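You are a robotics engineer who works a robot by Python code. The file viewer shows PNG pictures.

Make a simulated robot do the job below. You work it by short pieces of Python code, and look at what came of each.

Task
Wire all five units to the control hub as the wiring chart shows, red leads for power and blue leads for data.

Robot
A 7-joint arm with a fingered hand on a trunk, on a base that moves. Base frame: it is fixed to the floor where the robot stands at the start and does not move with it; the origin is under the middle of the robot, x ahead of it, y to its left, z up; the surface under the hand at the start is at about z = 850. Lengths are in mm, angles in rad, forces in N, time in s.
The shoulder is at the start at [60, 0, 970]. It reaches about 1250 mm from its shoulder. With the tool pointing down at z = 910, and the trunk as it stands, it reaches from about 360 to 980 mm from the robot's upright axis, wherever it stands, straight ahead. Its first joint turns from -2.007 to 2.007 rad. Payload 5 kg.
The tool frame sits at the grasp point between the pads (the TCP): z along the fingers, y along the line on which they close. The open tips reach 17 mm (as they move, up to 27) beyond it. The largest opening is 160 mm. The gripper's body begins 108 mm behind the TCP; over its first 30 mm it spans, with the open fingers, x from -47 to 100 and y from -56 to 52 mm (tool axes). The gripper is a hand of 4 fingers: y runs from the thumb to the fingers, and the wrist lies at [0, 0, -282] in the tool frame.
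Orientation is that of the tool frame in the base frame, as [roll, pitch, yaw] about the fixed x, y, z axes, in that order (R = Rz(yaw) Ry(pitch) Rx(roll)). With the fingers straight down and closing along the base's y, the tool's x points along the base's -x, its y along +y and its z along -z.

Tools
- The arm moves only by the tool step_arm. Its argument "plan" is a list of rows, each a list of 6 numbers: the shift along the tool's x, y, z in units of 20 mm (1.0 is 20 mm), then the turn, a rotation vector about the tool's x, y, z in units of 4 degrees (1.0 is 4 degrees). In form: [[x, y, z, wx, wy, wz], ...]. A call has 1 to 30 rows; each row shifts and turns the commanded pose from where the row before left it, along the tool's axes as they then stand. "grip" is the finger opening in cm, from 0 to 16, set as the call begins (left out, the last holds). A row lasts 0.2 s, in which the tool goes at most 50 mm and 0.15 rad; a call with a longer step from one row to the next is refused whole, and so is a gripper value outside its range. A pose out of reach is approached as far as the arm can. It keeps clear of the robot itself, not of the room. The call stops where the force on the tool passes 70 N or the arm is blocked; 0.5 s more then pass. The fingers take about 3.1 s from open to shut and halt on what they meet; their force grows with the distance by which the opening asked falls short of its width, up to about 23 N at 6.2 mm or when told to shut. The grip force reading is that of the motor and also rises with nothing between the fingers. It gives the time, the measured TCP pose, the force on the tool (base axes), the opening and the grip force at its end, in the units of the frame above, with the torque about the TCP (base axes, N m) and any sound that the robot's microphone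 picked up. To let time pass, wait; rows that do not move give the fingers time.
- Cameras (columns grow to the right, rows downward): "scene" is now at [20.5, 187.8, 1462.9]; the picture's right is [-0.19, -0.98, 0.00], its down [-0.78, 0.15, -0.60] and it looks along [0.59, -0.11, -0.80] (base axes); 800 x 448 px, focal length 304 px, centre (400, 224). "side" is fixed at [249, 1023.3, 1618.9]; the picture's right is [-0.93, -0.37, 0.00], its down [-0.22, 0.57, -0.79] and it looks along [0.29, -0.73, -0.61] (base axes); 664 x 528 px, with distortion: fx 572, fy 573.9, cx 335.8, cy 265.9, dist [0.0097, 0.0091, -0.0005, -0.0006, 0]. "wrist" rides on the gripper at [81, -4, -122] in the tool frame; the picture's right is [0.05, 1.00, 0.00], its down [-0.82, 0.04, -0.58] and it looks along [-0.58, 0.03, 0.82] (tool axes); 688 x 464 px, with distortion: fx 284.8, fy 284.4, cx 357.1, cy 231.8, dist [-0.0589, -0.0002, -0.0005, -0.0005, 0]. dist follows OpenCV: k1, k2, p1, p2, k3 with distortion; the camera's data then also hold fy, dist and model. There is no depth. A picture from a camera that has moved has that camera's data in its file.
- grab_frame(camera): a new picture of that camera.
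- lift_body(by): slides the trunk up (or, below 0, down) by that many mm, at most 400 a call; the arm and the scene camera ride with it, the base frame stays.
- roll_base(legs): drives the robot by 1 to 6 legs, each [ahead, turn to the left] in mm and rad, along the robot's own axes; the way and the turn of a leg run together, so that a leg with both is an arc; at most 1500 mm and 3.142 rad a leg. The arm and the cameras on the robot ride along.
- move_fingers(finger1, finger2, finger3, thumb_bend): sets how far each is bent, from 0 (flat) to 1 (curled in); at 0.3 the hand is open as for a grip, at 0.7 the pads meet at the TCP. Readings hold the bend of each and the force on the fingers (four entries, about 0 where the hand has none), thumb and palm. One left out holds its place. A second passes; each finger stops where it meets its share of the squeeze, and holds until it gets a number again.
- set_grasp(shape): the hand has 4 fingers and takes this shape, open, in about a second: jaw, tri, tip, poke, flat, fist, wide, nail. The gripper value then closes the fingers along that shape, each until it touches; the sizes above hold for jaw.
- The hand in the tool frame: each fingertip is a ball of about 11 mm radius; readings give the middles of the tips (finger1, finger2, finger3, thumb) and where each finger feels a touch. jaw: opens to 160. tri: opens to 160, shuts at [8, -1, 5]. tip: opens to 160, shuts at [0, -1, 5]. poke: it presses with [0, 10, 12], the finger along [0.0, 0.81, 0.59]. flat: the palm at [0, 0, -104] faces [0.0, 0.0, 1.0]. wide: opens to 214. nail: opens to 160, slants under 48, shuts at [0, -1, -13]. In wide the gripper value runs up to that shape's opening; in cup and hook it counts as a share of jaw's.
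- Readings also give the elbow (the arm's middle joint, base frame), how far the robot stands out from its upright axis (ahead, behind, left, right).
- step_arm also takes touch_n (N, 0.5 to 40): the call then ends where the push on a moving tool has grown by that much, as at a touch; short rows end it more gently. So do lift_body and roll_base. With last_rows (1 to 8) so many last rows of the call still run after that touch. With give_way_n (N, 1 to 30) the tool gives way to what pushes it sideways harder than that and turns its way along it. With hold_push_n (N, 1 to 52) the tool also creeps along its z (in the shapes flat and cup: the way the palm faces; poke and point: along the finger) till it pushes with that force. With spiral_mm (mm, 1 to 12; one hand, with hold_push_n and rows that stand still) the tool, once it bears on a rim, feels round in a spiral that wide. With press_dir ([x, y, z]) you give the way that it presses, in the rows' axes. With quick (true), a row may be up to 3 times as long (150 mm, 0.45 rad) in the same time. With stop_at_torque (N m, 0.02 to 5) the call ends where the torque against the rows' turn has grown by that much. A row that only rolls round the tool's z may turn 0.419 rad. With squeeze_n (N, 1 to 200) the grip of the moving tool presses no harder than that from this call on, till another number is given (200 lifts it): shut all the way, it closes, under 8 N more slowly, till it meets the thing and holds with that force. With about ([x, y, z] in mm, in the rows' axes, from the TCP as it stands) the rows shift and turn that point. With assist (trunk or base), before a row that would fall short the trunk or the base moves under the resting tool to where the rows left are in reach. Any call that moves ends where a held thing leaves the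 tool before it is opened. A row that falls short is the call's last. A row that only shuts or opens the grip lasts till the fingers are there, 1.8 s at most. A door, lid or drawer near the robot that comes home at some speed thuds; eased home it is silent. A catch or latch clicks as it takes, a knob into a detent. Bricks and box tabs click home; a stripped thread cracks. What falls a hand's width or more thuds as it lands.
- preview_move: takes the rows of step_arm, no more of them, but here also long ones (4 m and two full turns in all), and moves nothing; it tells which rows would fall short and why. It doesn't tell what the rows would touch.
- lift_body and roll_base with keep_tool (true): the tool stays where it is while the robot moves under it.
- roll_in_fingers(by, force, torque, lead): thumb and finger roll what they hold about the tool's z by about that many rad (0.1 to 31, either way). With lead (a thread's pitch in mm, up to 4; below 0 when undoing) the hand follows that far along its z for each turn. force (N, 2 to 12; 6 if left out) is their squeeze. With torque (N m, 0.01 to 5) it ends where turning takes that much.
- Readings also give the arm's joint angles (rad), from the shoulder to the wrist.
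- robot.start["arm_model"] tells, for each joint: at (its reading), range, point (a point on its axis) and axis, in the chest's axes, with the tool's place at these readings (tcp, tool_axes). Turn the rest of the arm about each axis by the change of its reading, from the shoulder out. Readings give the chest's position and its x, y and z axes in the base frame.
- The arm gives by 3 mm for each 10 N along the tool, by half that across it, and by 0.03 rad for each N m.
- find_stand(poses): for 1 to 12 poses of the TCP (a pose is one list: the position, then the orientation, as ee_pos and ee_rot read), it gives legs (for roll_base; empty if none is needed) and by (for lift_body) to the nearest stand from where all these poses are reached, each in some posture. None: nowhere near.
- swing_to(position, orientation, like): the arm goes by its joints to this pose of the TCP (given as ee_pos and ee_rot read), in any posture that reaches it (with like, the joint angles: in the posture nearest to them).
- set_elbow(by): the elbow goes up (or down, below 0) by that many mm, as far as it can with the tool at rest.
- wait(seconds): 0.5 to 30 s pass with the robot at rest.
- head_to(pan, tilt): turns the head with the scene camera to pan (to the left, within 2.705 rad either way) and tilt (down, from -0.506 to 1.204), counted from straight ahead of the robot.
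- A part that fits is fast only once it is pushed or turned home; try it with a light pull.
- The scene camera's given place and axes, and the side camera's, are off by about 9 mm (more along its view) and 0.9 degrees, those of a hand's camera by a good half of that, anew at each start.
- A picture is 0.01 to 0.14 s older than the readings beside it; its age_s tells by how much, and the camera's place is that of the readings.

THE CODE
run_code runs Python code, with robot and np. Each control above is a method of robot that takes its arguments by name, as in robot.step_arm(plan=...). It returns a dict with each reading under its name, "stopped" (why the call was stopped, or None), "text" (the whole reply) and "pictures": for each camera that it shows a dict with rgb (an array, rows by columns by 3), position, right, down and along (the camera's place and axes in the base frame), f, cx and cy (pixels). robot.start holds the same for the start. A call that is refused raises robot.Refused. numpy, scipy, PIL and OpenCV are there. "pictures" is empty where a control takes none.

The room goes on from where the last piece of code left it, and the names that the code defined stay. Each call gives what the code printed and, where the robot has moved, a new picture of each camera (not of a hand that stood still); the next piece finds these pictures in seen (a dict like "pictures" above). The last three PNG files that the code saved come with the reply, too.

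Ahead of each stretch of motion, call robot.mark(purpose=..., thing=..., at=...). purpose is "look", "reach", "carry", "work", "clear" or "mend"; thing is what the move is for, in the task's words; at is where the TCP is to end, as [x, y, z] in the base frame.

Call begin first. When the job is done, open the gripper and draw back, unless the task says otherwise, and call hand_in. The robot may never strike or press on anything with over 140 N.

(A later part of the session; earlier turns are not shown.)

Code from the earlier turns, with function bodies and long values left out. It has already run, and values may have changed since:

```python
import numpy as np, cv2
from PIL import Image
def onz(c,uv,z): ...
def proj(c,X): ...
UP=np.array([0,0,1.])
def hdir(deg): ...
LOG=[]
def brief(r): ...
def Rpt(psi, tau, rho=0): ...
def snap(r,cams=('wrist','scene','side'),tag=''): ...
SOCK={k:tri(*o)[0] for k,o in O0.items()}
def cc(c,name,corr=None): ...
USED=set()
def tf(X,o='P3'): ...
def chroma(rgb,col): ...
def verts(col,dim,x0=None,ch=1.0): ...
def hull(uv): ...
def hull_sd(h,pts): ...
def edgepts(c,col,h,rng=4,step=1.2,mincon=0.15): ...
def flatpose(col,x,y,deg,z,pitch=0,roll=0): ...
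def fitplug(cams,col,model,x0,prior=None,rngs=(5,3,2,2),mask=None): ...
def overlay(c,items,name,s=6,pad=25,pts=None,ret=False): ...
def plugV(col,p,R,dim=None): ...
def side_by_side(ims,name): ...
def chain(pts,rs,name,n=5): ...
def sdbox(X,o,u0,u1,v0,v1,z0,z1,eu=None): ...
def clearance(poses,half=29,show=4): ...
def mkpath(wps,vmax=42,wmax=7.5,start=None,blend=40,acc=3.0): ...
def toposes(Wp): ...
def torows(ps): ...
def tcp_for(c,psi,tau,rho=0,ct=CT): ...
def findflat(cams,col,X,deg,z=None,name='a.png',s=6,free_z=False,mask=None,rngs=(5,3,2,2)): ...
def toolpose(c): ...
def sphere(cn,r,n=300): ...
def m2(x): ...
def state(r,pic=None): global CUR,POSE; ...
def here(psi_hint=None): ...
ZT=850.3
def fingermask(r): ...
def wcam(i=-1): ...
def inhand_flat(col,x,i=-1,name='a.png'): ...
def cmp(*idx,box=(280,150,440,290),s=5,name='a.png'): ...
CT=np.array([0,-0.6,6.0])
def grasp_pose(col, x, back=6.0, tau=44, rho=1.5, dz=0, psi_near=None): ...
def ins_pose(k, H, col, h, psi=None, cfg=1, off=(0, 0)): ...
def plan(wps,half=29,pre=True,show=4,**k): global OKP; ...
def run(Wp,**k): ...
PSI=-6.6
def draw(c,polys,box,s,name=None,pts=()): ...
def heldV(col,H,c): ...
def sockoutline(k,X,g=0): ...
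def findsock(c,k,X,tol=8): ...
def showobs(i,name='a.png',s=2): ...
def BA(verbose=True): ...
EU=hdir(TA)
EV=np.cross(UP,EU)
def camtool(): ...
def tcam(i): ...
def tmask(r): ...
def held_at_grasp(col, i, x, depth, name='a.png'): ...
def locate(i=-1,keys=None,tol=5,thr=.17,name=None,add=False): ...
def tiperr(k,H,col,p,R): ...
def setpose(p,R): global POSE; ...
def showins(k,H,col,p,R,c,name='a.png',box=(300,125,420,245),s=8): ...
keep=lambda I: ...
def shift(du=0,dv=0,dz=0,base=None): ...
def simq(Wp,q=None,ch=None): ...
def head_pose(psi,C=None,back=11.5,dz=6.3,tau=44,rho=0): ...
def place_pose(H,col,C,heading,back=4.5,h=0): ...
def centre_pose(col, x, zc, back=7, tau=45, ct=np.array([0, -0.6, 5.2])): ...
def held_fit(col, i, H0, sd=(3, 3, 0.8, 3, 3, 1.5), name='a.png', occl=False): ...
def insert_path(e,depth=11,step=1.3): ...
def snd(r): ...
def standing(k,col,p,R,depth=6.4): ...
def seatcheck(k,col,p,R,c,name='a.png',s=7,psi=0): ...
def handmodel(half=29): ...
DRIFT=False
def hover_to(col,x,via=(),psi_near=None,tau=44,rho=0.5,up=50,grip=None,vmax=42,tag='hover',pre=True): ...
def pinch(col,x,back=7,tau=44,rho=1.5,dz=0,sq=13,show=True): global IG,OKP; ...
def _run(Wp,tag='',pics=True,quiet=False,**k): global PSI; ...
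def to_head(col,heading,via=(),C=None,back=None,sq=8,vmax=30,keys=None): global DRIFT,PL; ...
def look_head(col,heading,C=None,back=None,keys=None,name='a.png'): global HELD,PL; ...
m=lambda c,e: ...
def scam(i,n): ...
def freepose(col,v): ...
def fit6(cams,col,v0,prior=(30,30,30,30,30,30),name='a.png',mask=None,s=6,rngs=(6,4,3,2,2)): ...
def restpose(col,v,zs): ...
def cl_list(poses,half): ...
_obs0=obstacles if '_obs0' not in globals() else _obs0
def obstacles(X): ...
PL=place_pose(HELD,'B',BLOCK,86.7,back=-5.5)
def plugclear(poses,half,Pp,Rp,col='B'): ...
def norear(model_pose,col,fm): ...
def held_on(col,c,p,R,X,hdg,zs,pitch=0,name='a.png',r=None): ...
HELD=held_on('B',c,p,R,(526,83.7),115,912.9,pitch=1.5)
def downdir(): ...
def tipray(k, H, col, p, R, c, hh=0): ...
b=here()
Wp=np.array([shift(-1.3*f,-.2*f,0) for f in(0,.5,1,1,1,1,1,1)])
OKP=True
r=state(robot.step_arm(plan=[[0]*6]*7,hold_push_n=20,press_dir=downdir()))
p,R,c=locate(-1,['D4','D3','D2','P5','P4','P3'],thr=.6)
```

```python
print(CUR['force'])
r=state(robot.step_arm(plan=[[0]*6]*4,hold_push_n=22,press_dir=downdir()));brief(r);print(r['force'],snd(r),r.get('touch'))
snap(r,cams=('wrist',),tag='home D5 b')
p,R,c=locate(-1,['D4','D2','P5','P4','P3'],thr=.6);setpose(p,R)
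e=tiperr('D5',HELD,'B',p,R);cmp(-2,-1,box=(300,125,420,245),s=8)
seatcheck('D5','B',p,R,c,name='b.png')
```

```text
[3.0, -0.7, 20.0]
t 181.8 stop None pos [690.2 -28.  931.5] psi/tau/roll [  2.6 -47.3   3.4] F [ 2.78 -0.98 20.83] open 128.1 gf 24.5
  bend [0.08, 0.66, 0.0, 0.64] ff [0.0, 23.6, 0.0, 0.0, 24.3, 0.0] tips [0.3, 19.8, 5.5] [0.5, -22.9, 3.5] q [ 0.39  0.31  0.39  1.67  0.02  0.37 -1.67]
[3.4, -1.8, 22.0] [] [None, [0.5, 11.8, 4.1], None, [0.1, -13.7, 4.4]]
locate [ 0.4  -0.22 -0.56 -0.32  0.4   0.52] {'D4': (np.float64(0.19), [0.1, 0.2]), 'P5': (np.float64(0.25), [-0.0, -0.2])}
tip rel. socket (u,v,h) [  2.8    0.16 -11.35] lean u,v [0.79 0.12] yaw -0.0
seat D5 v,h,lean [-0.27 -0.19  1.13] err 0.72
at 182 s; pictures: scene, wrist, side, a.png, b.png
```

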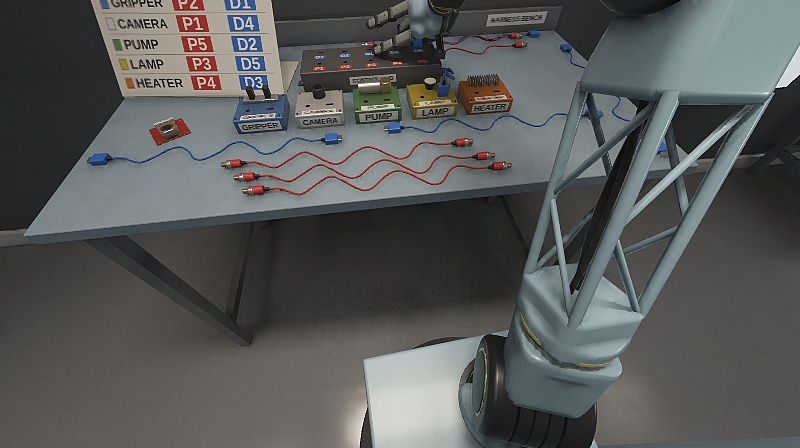

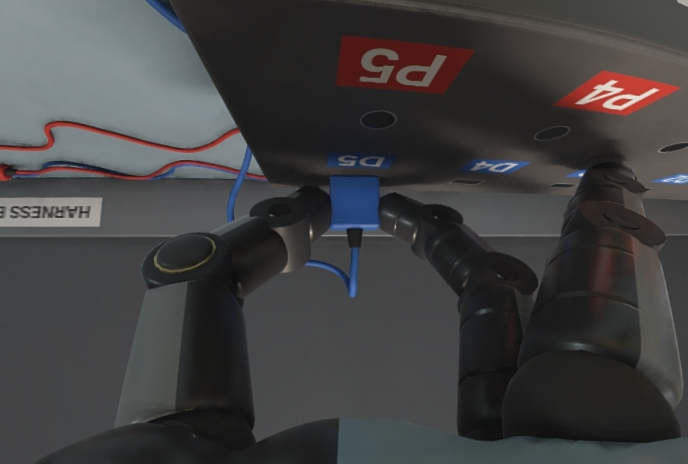

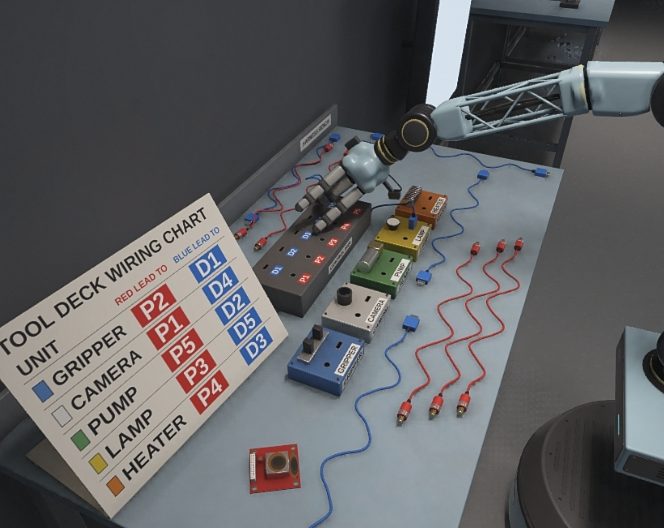

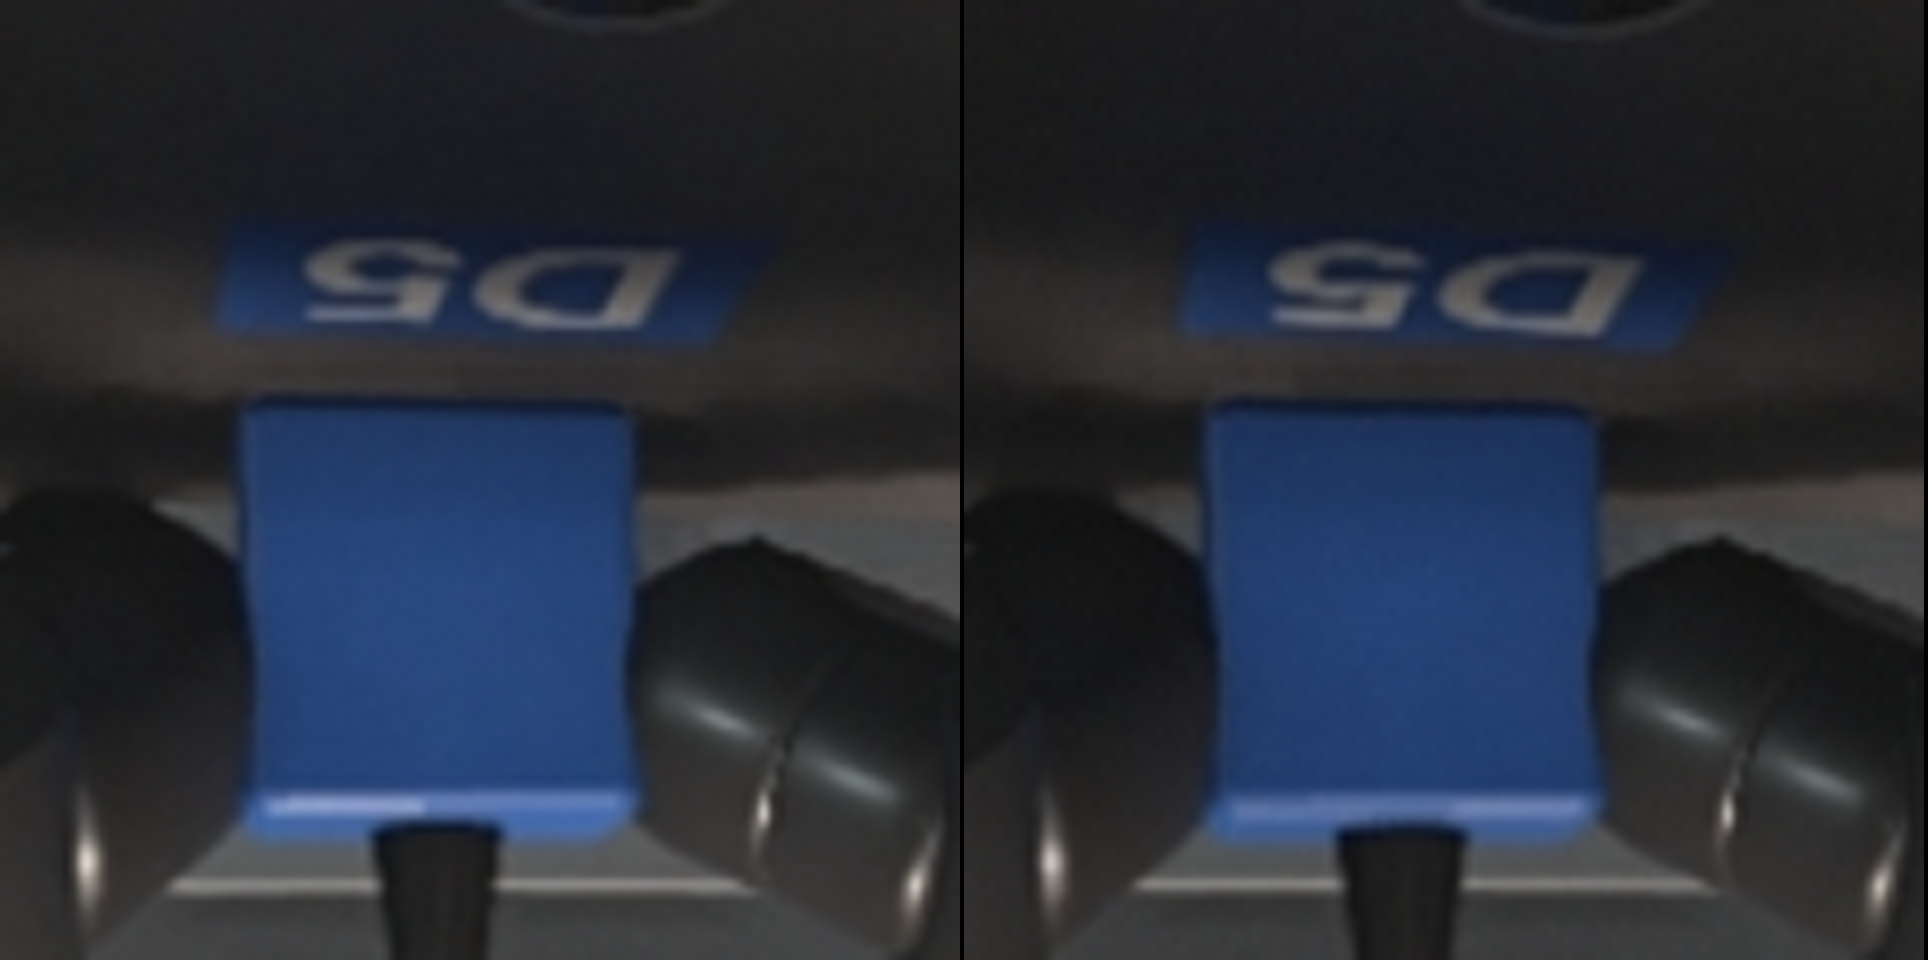

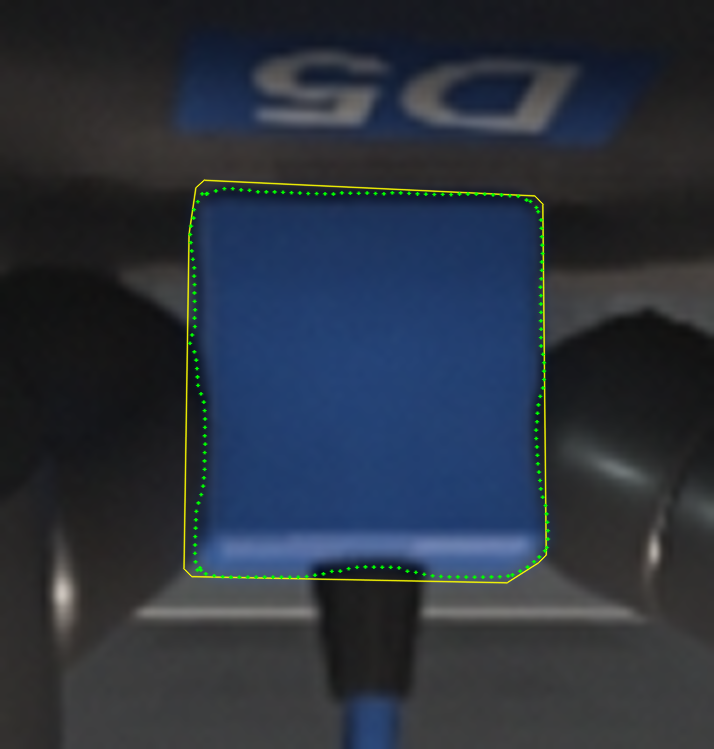

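```python
def release(k,op=3.4,back=(-22,0,28),tag=None,F=None):
    global OKP
    F=CUR['force'][2] if F is None else F;b=here();OKP=True;up=max(0,.42*(F-3))
    robot.mark(purpose='clear',thing=('red' if 'P' in k else 'blue')+' lead',at=shift(*back)[:3].round().tolist())
    r=run(np.array([b,shift(0,0,up*.6,b),shift(0,0,up,b)]),pics=False,quiet=True);print('unloaded',r['force'])
    r=state(robot.step_arm(plan=[[0]*6],grip=op));print('open',r['opening'],r['finger forces'],r['force'])
    USED.add(k);b=here()
    r=run(mkpath([shift(back[0]*.45,back[1]*.45,back[2]*.3,b),shift(*back,b)],vmax=14,acc=2,blend=8),tag=tag or 'clear '+k)
    return r
r=release('D5')
p,R,c=locate(-1,['D4','D3','D2','P5','P4','P3'],thr=.6);setpose(p,R)
seatcheck('D5','B',p,R,c,name='a.png')
ims=[]
for i,box in((21,(100,190,290,320)),(17,(110,130,290,260)),(56,(370,270,500,440))):
    ims.append(cv2.resize(LOG[i]['wrist']['rgb'][box[1]:box[3],box[0]:box[2]],None,fx=4,fy=4,interpolation=cv2.INTER_CUBIC))
side_by_side(ims,'b.png')
```

```text
unloaded [-1.1, -0.7, 8.5]
open 36.0 [0.9, 0.1, 0.0, 0.0, 2.1, 0.0] [0.0, 0.6, 2.9]
t 185.5 stop None pos [671.3 -27.7 956.7] psi/tau/roll [  2.7 -46.7   3.6] F [ 0.1  0.7 -0.5] open 33.9 gf 0.1
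  bend [0.02, 0.61, 0.06, 0.61] ff [0.1, 0.1, 0.1, 0.0, 0.0, 0.1] tips [0.0, 28.0, 7.3] [0.0, -29.0, 3.4] q [ 0.42  0.25  0.42  1.68  0.05  0.42 -1.69]
  miss [-0.03 -0.74 -1.02 -0.01  0.   -0.12] []
locate [-0.43  0.67 -0.96 -1.23  0.07  1.63] {'D4': (np.float64(0.11), [-0.3, 0.1]), 'D3': (np.float64(0.11), [0.0, -0.0]), 'D2': (np.float64(0.09), [0.0, 0.1]), 'P5': (np.float64(0.13), [0.1, -0.2]), 'P4': (np.float64(0.1), [-0.1, 0.1]), 'P3': (np.float64(0.1), [0.1, -0.1])}
seat D5 v,h,lean [0.08 0.03 1.3 ] err 0.55
at 186 s; pictures: scene, wrist, side, a.png
```

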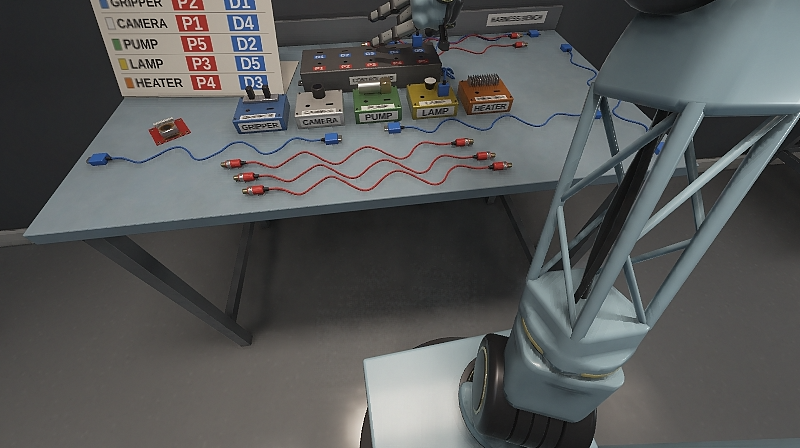

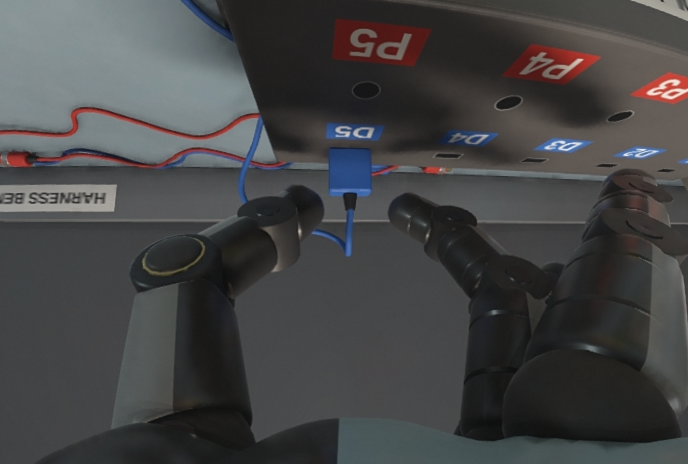

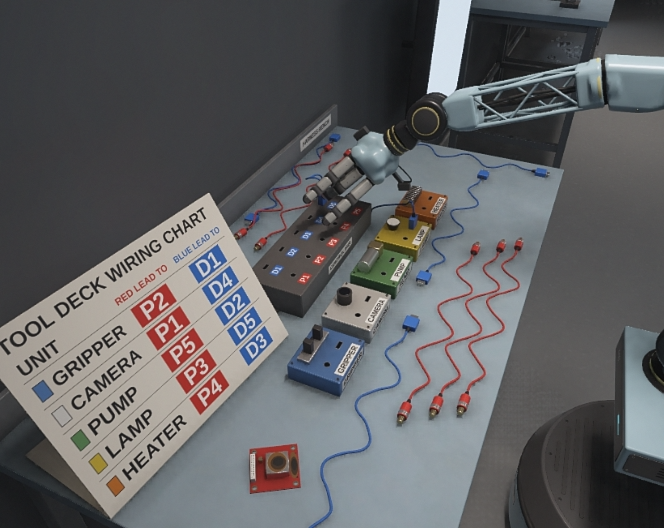

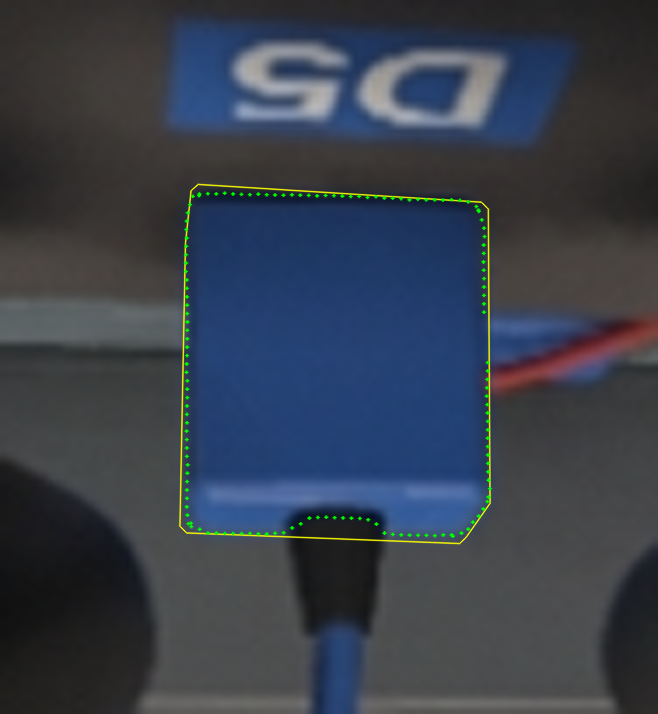

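```python
def crops(items,name,s=4):
    ims=[cv2.resize(c['rgb'][b[1]:b[3],b[0]:b[2]],None,fx=s,fy=s,interpolation=cv2.INTER_CUBIC) for c,b in items]
    H=max(i.shape[0] for i in ims)
    Image.fromarray(np.hstack([np.pad(i,((0,H-i.shape[0]),(0,4),(0,0))) for i in ims])).save(name)
crops([(LOG[21]['wrist'],(100,190,290,320)),(LOG[17]['wrist'],(110,130,290,260)),(LOG[56]['wrist'],(370,270,500,440))],'fins.png')
```

```text
at 186 s; pictures: none, as the robot has not moved
```

```python
crops([(LOG[21]['wrist'],(100,190,290,320)),(LOG[17]['wrist'],(110,130,290,260))],'a.png',5)
crops([(LOG[56]['wrist'],(370,270,500,440)),(LOG[59]['wrist'],(370,270,500,440))],'b.png',5)
print([(i,l['tag']) for i,l in enumerate(LOG) if i>52])
```

```text
[(53, 'check'), (54, 'opened on head'), (55, 'again'), (56, 'astride rough'), (57, 'rough pinch'), (58, 'forward on head'), (59, 'over block'), (60, 'on block'), (61, 'released on block'), (62, 'settled'), (63, 'astride block'), (64, 'full pinch'), (65, 'full pinch'), (66, 'hover D5'), (67, 'in D5'), (68, 'slide D5'), (69, 'in D5'), (70, 'push D5'), (71, 'home D5'), (72, 'home D5 b'), (73, 'clear D5')]
at 186 s; pictures: a.png, b.png
```

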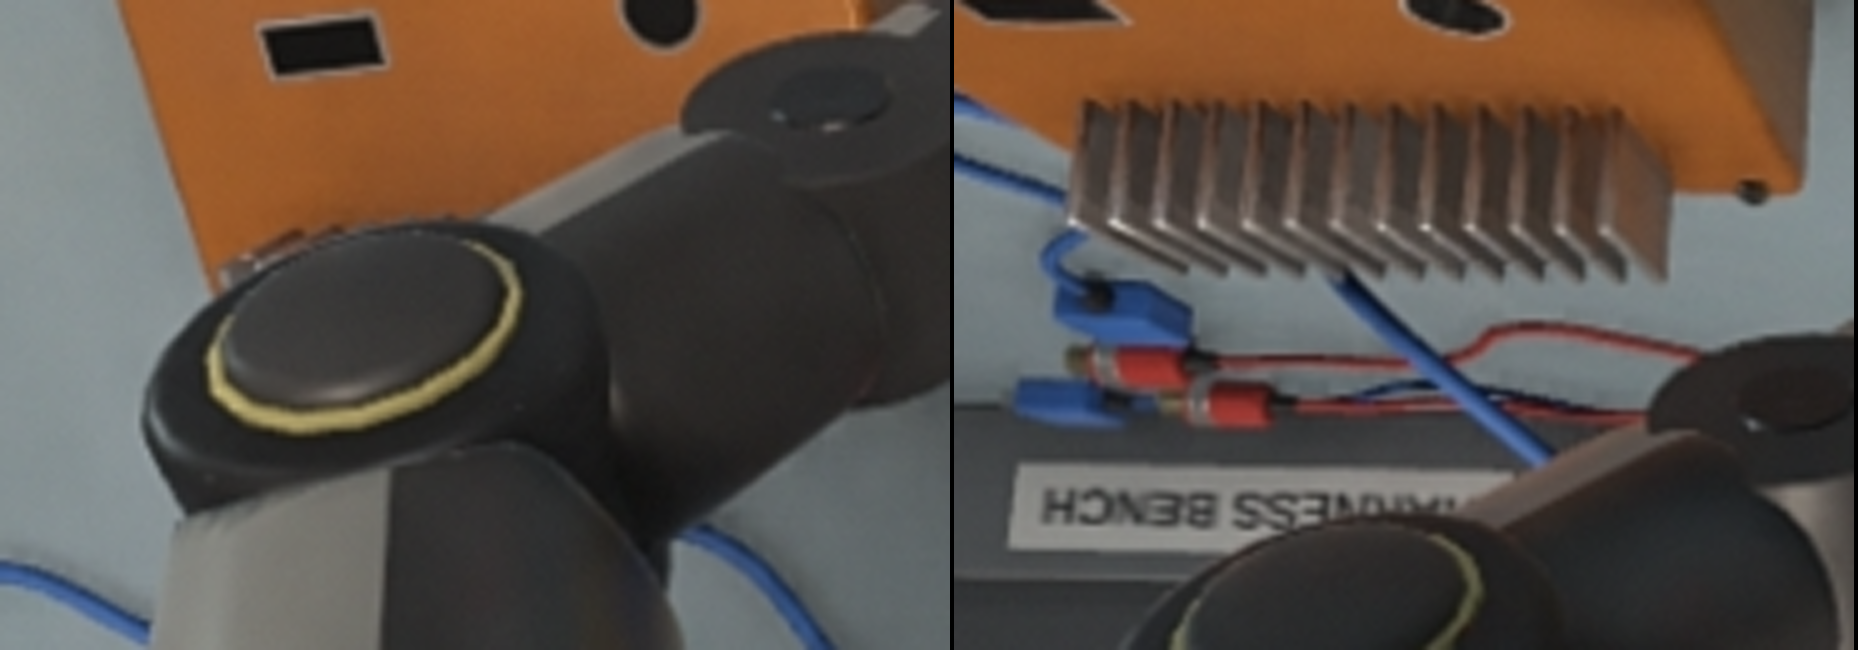

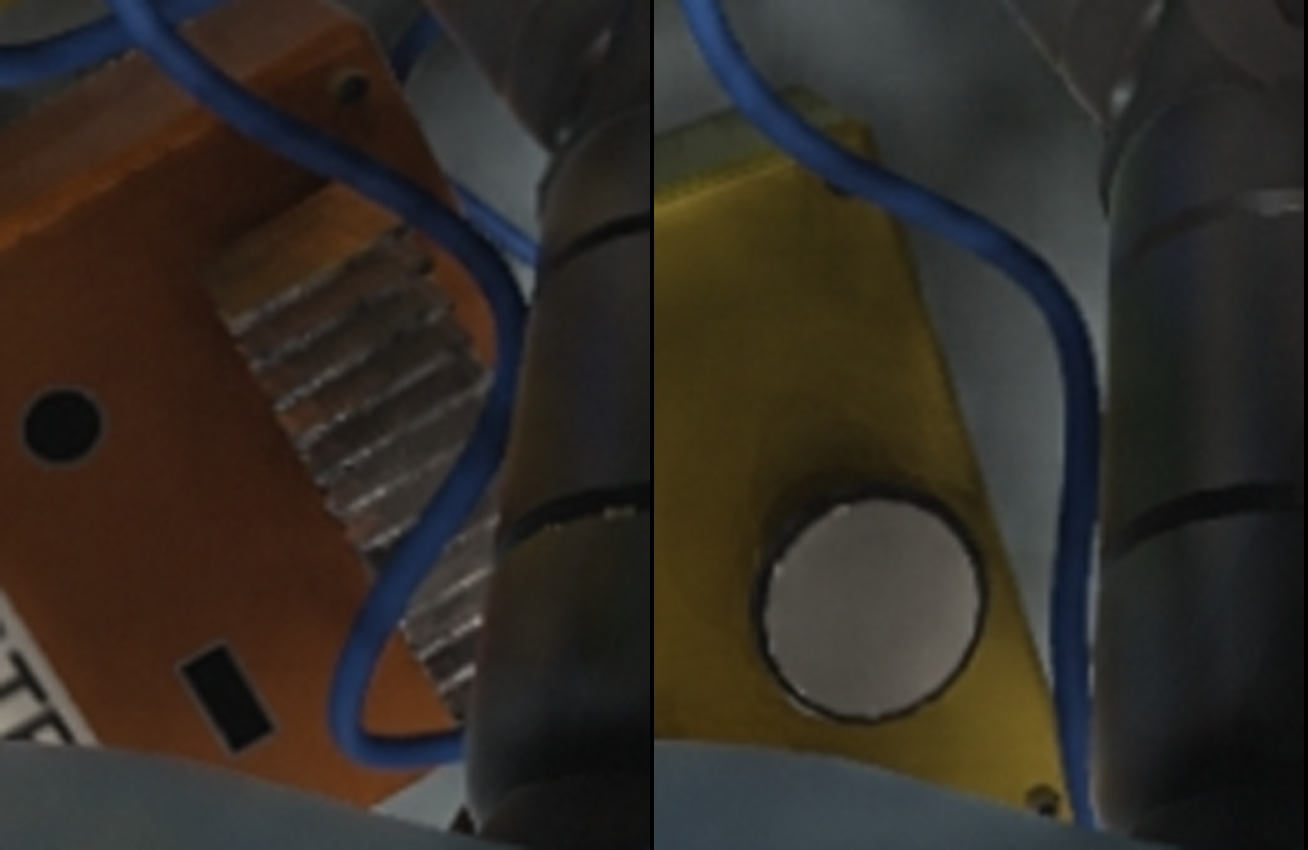

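```python
U0=set(USED);USED.clear()
p17,R17,c17=locate(17,None);USED.update(U0)
f=lambda x,y:(110+(x-954)/5-.4,130+y/5-.4)
for b,t,rr in(((1088,101),(1072,222),(1190,272)),((1618,108),(1605,232),(1665,280))):
    B=onz(c17,f(*b),886.9)
    zs=np.arange(895,915,.1);z=zs[np.argmin([np.linalg.norm(proj(c17,np.r_[B[:2],z])-f(*t)) for z in zs])]
    print(np.round(tf(B,'hP'),1),'top z',z,'rear',np.round(tf(onz(c17,f(*rr),z),'hP'),1))
p56,R56,c56=locate(56,None)
for z in(905,907,909): print(z,[np.round(tf(onz(c56,(370+x/5-.4,270+y/5-.4),z),'hP'),1) for x,y in((230,332),(408,228),(462,718))])
print([np.round(tf(onz(c56,uv,886.9),'hP'),1) for uv in((370+208/5,270+262/5),)])
print([np.round(tf(onz(c56,uv,886.9),'lP'),1) for uv in((205,167),(343,91),(292,313))])
```

```text
locate [-0.1  -0.3   0.05  0.19  1.06  1.35] {'pD': (np.float64(0.08), [0.1, 0.0]), 'lP': (np.float64(0.05), [-0.1, 0.0]), 'lD': (np.float64(0.16), [0.1, -0.2]), 'hP': (np.float64(0.05), [0.0, 0.0]), 'hD': (np.float64(0.06), [0.0, -0.0])}
[ 28.1 -63.  886.9] top z 904.2000000000021 rear [ 50.7 -60.3 904.2]
[ 27.8  10.1 886.9] top z 904.6000000000022 rear [ 49.2  11.5 904.6]
locate [ 2.99 -0.13 -0.39 -1.13 -3.42 -1.3 ] {'P5': (np.float64(0.08), [-0.1, 0.1]), 'pD': (np.float64(0.07), [-0.1, -0.1]), 'hP': (np.float64(0.02), [0.2, -0.1]), 'hD': (np.float64(0.05), [-0.0, 0.1])}
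905 [array([ 25.6,  10. , 905. ]), array([ 51.,  10., 905.]), array([ 27.1, -55.5, 905. ])]
907 [array([ 25.6,  11.2, 907. ]), array([ 50.6,  11.2, 907. ]), array([ 27.1, -53.5, 907. ])]
909 [array([ 25.6,  12.4, 909. ]), array([ 50.3,  12.4, 909. ]), array([ 27. , -51.5, 909. ])]
[array([ 28.2,   9.5, 886.9])]
[array([-34.2,  26.9, 886.9]), array([ 61.5,  26.1, 886.9]), array([-36. , -78.6, 886.9])]
at 186 s; pictures: none, as the robot has not moved
```

```python
def obstacles(X):
    o=_obs0(X);z=SOCK['pP'][2]-.5
    o['feat p']=sdbox(X,SOCK['pP'],26.2,52.3,-61.3,13,z,913)
    o['feat h']=sdbox(X,SOCK['hP'],26.5,50.5,-62.5,10.5,z,904.9)
    return o
FINS=SOCK['hP']+38.5*EU-35*EV;FINS[2]=904.9
def grasp0(col,x,back=7,rho=-.5,flip=False,psi_near=None,dz=0):
    psi=(x[2]-182) if not flip else x[2]+2
    h=PSI if psi_near is None else psi_near;psi+=360*np.round((h-psi)/360)
    G=tcp_for(np.r_[x[:2],0]-back*hdir(x[2]),psi,0,rho);G[2]=ZT+18.9+dz;return G
def hover0(col,x,via=(),up=42,grip=None,vmax=42,wmax=8,go=True,thing=None,**k):
    G=grasp0(col,x,**k);half=30 if col=='B' else 25
    print('grasp',G,cl_list(toposes([G]),half)[:4])
    Wp=plan(list(via)+[G+[0,0,up+30,0,0,0],G+[0,0,up,0,0,0]],half,vmax=vmax,wmax=wmax,blend=45)
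    if not go: return Wp
    robot.mark(purpose='reach',thing=thing or {'B':'blue lead','R':'red lead'}[col],at=G[:3].round().tolist())
    return run(Wp,tag='hover',**({} if grip is None else {'grip':grip}))
xb=np.array([236,-459,174.])
Wp=hover0('B',xb,via=[np.r_[630,-60,1010,0,-30,2],np.r_[420,-280,1010,-5,-8,0]],go=False)
print(Wp[::3].round())
```

```text
grasp [ 243.11 -458.7   869.2    -8.      0.     -0.5 ] [(np.float64(1.0), 'table', 'nail'), (np.float64(185.1), 'unit h', 'f3'), (np.float64(245.4), 'feat h', 'f3'), (np.float64(296.7), 'unit l', 'f3')]
clear: plug D5/thumb 11.7@0, plug D5/f2 17.6@0, plug D5/nail 19.7@0, hub/nail 26.1@0
19 rows; every row is in reach
[[ 671.  -28.  957.    3.  -47.    4.]
 [ 637.  -55. 1000.    0.  -33.    2.]
 [ 554. -140. 1010.   -2.  -22.    1.]
 [ 470. -228. 1010.   -4.  -13.    0.]
 [ 387. -314.  997.   -6.   -6.   -0.]
 [ 305. -397.  965.   -7.   -3.   -0.]
 [ 244. -458.  922.   -8.   -0.   -0.]]
at 186 s; pictures: scene, wrist, side
```

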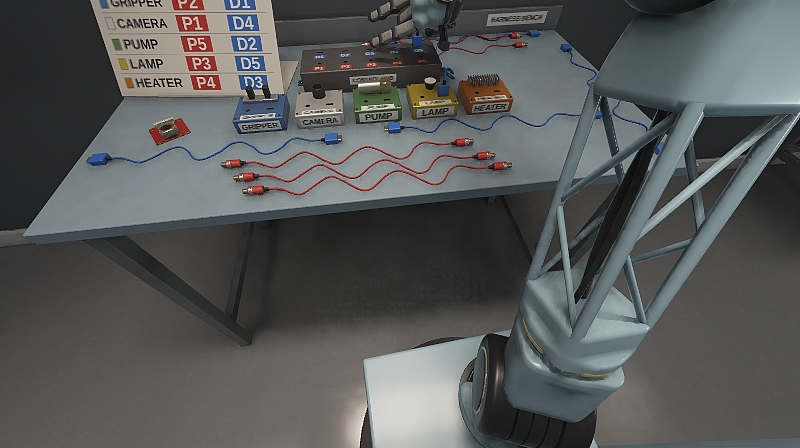

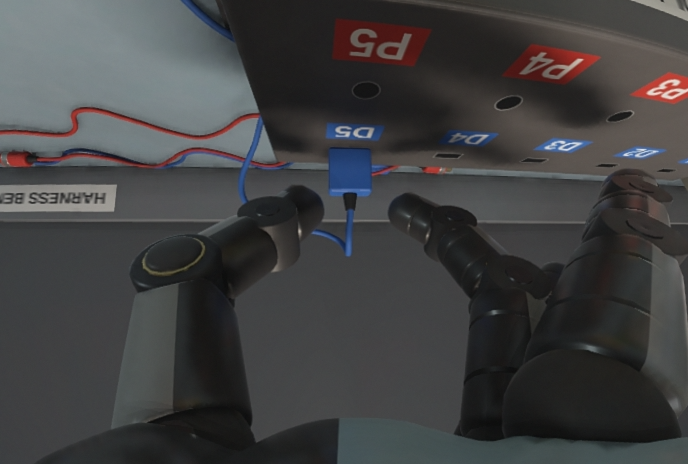

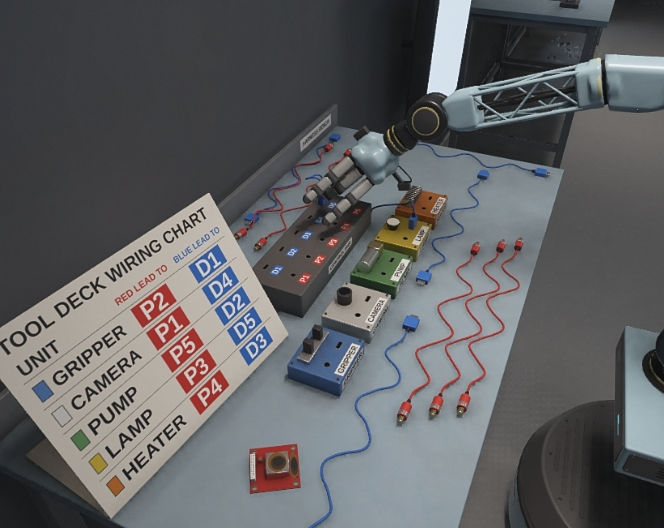

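```python
robot.mark(purpose='reach',thing='blue lead for the heater',at=[243,-459,869])
r=run(Wp,tag='hover B4b')
c=wcam(-1);xb=findflat([c],'B',xb[:2],xb[2],mask=fingermask(r),rngs=(8,5,3,2,2))
```

```text
t 189.9 stop None pos [ 243.5 -456.8  911.3] psi/tau/roll [-8.1  0.2 -0.3] F [-0.1  0.1  0.6] open 33.7 gf 0.2
  bend [0.01, 0.61, 0.02, 0.61] ff [0.0, 0.0, 0.0, 0.0, 0.0, 0.0] tips [0.0, 28.0, 7.3] [0.0, -29.0, 3.4] q [ 0.49  0.21 -0.45  1.64  0.09  1.31 -2.39]
  miss [ 1.49  1.65 -0.09 -0.04  0.05  0.13] []
plug [ 234.54 -463.32  173.77] err 0.34 [143]
at 190 s; pictures: scene, wrist, side, a.png
```

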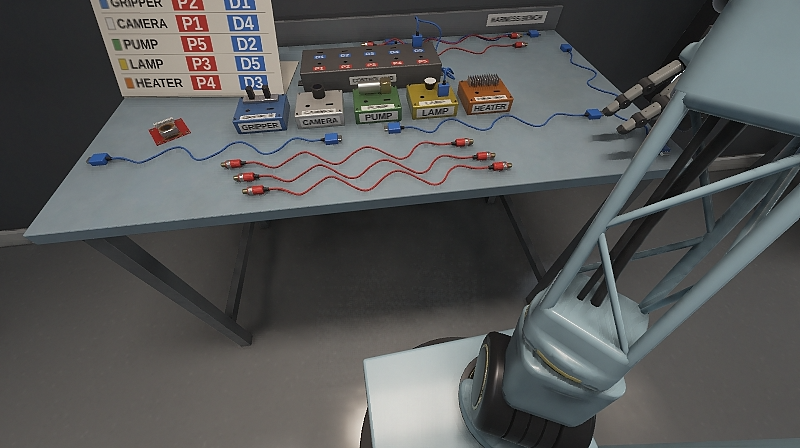

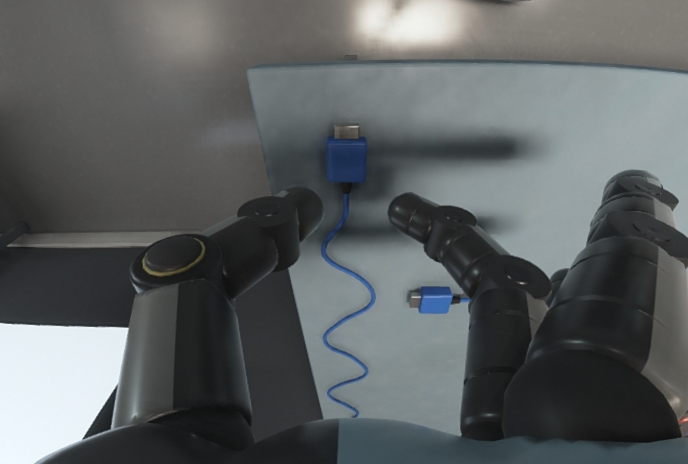

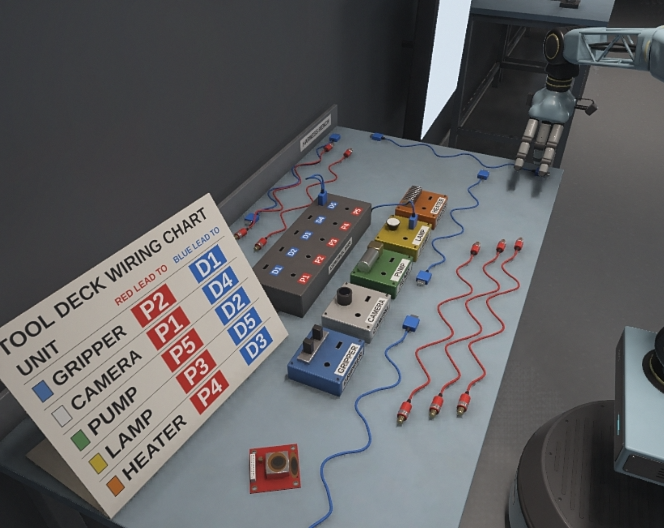

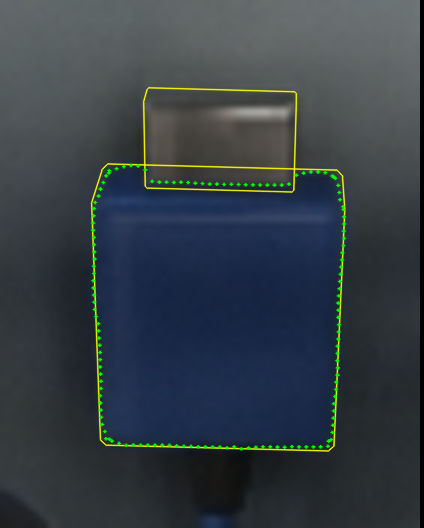

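```python
def pinch0(col,x,back=7,rho=-.5,sq=10,flip=False,lift=True,push=2.5,G=None):
    global OKP,IG,HELD
    G=grasp0(col,x,back=back,rho=rho,flip=flip) if G is None else G;h=here();OKP=True
    A=mkpath([G+[0,0,min(22,(h[2]-G[2])*.6),0,0,0],G+[0,0,3,0,0,0]],vmax=13,wmax=6,blend=8,acc=2)
    r=run(A,pics=False,quiet=True)
    r=run(np.array([G+[0,0,3-k*1.2,0,0,0] for k in range(8)]),pics=False,touch_n=2.5,quiet=True)
    print('touch',r['stopped'] is not None,r.get('touch'),'off',here()-G)
    snap(r,cams=('wrist',),tag='down')
    r=state(robot.step_arm(plan=[[0]*6]*3,grip=0,squeeze_n=sq,hold_push_n=push));brief(r);print(r.get('touch'))
    snap(r,cams=('wrist',),tag='pinched');IG=len(LOG)-1
    return r
r=pinch0('B',xb)
cmp(-2,-1,box=(290,140,430,280),s=6)
```

```text
touch True [None, [-0.8, 26.7, 18.6], None, None] off [-2.24 -0.89  0.25  0.29  0.09  0.06]
t 195.4 stop None pos [ 239.6 -464.4  868.1] psi/tau/roll [-8.1 -0.1 -0.5] F [-0.28 -1.14  2.86] open 21.7 gf 10.4
  bend [0.26, 0.65, 0.27, 0.64] ff [0.1, 9.1, 0.1, 0.0, 11.3, 0.0] tips [0.1, 19.4, 5.6] [-1.0, -23.3, 4.4] q [ 0.46  0.24 -0.5   1.71  0.12  1.22 -2.42]
[None, [0.3, 11.9, 7.3], None, [-0.2, -17.0, 7.6]]
at 195 s; pictures: scene, wrist, side, a.png
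```

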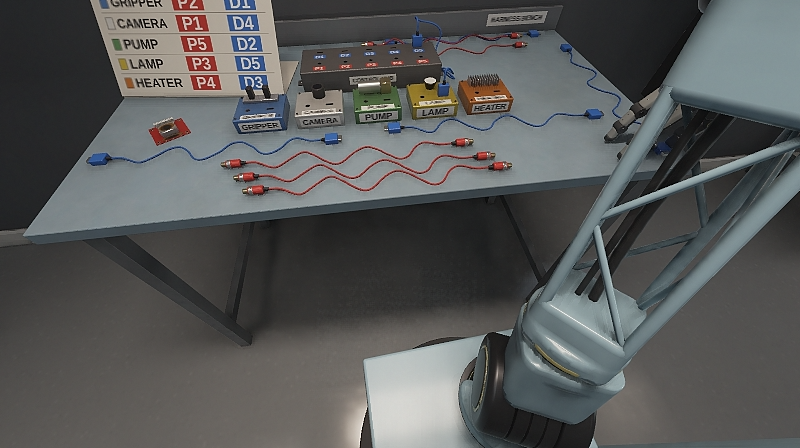

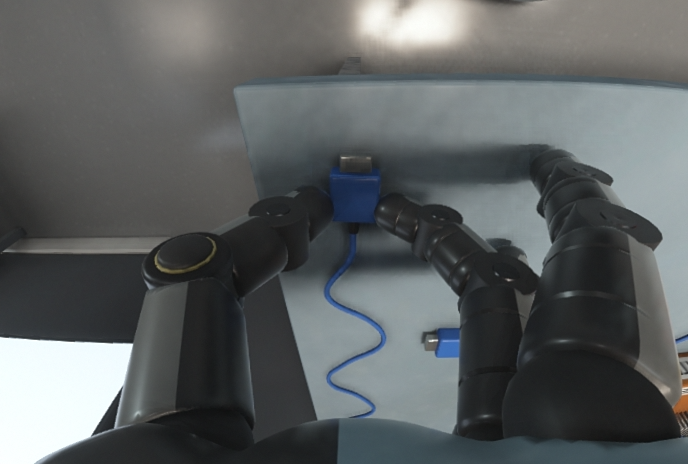

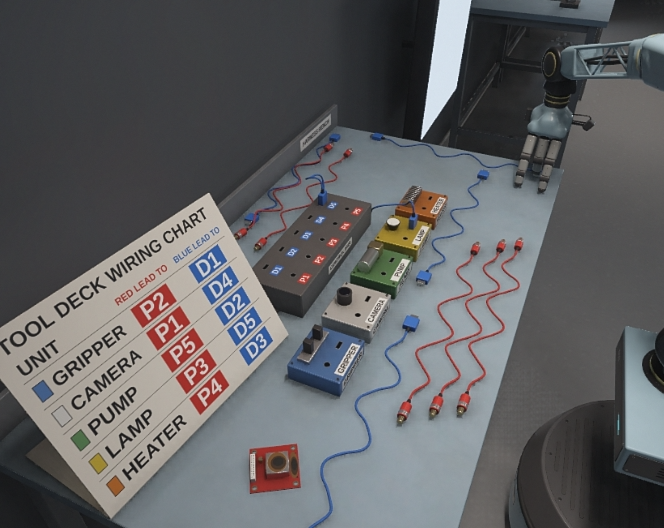

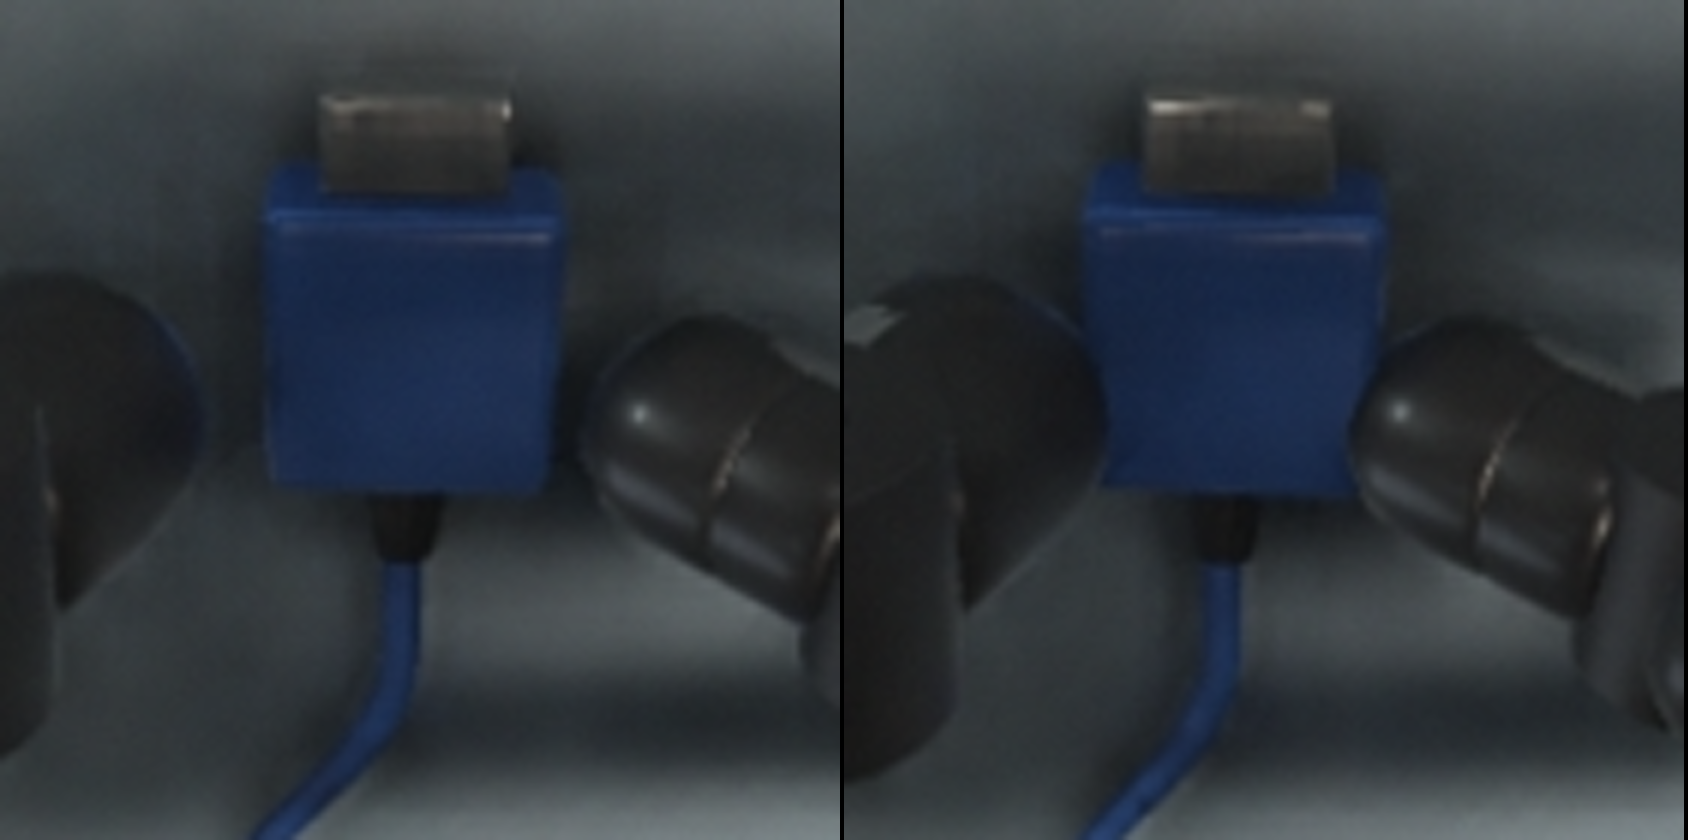

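```python
HELD=held_at_grasp('B',IG,xb,18.7,name=None)
def to_rest(col,C,heading,via=(),back=0,vmax=32,wmax=7,up=7,thing=None,lift=30,go=True,**k):
    global PL,DRIFT
    h=here();PL=place_pose(HELD,col,C,heading,back)
    if via: PL[3]+=360*np.round((via[-1][3]-PL[3])/360)
    DRIFT=True;half=22 if col=='B' else 18
    E_=tcp_for(PL[:3]+Rpt(*PL[3:])@CT-8*UP,PL[3],44*np.sign(HELD[1][0,0]),PL[5]);print('place',PL,cl_list(toposes([E_]),half)[:4])
    Wp=plan([h+[0,0,lift,0,0,0]]+list(via)+[PL+[0,0,38,0,0,0],PL+[0,0,up,0,0,0]],half,vmax=vmax,wmax=wmax,blend=30,acc=4);DRIFT=False
    if not go: return Wp
    robot.mark(purpose='carry',thing=thing or {'B':'blue lead','R':'red lead'}[col],at=PL[:3].round().tolist())
    r=run(Wp,tag='over rest',**k);print(r.get('touch'))
    return r
r=to_rest('B',FINS,100,via=[np.r_[380,-340,945,-45,0,0]],thing='blue lead for the heater')
p,R,c=locate(-1,None,thr=.25);setpose(p,R);print(PL-here())
H2=held_fit('B',-1,HELD,occl=True)
```

```text
held [ 5.34 -1.47 12.4 ] axis [ 1.   -0.02 -0.  ] w [-0.02 -1.    0.01] err 0.27 84 pose-depth 18.5
place [ 515.44 -171.45  923.6   -81.07   -0.12   -0.59] [(np.float64(-3.8), 'feat h', 'thumb'), (np.float64(7.9), 'unit h', 'nail'), (np.float64(27.9), 'table', 'f3d'), (np.float64(55.0), 'hub', 'f1d')]
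clear: table/nail 0.6@0, table/f2 1.3@0, table/thumb 1.8@0, table/f1d 3.5@0
18 rows; every row is in reach
t 199.4 stop None pos [ 517.  -172.2  929.3] psi/tau/roll [-81.2  -0.1  -1. ] F [-0.5 -1.1 -0.4] open 21.2 gf 9.8
  bend [0.26, 0.65, 0.27, 0.64] ff [0.1, 9.0, 0.0, 0.0, 8.9, 0.0] tips [0.1, 19.4, 5.6] [-1.0, -23.3, 4.4] q [-0.09  0.4  -0.49  1.36  0.18  1.44 -0.55]
  miss [ 2.55 -1.33 -1.58 -0.21 -0.08 -0.55] []
[None, [0.0, 12.2, 6.5], None, [0.7, -13.8, 6.2]]
locate [ 0.8   0.42 -0.75 -0.52  0.66 -0.1 ] {'hP': (np.float64(0.07), [0.0, -0.1]), 'hD': (np.float64(0.06), [0.0, 0.1])}
[-3.44  1.11 -6.3   0.19  0.1   0.52]
fit [-0.69 -0.06 -0.86 -0.17  0.09 -4.97] held [ 4.65 -1.39 13.27] axis [ 1.   -0.02 -0.09] err 0.13 84
at 199 s; pictures: scene, wrist, side, a.png
```

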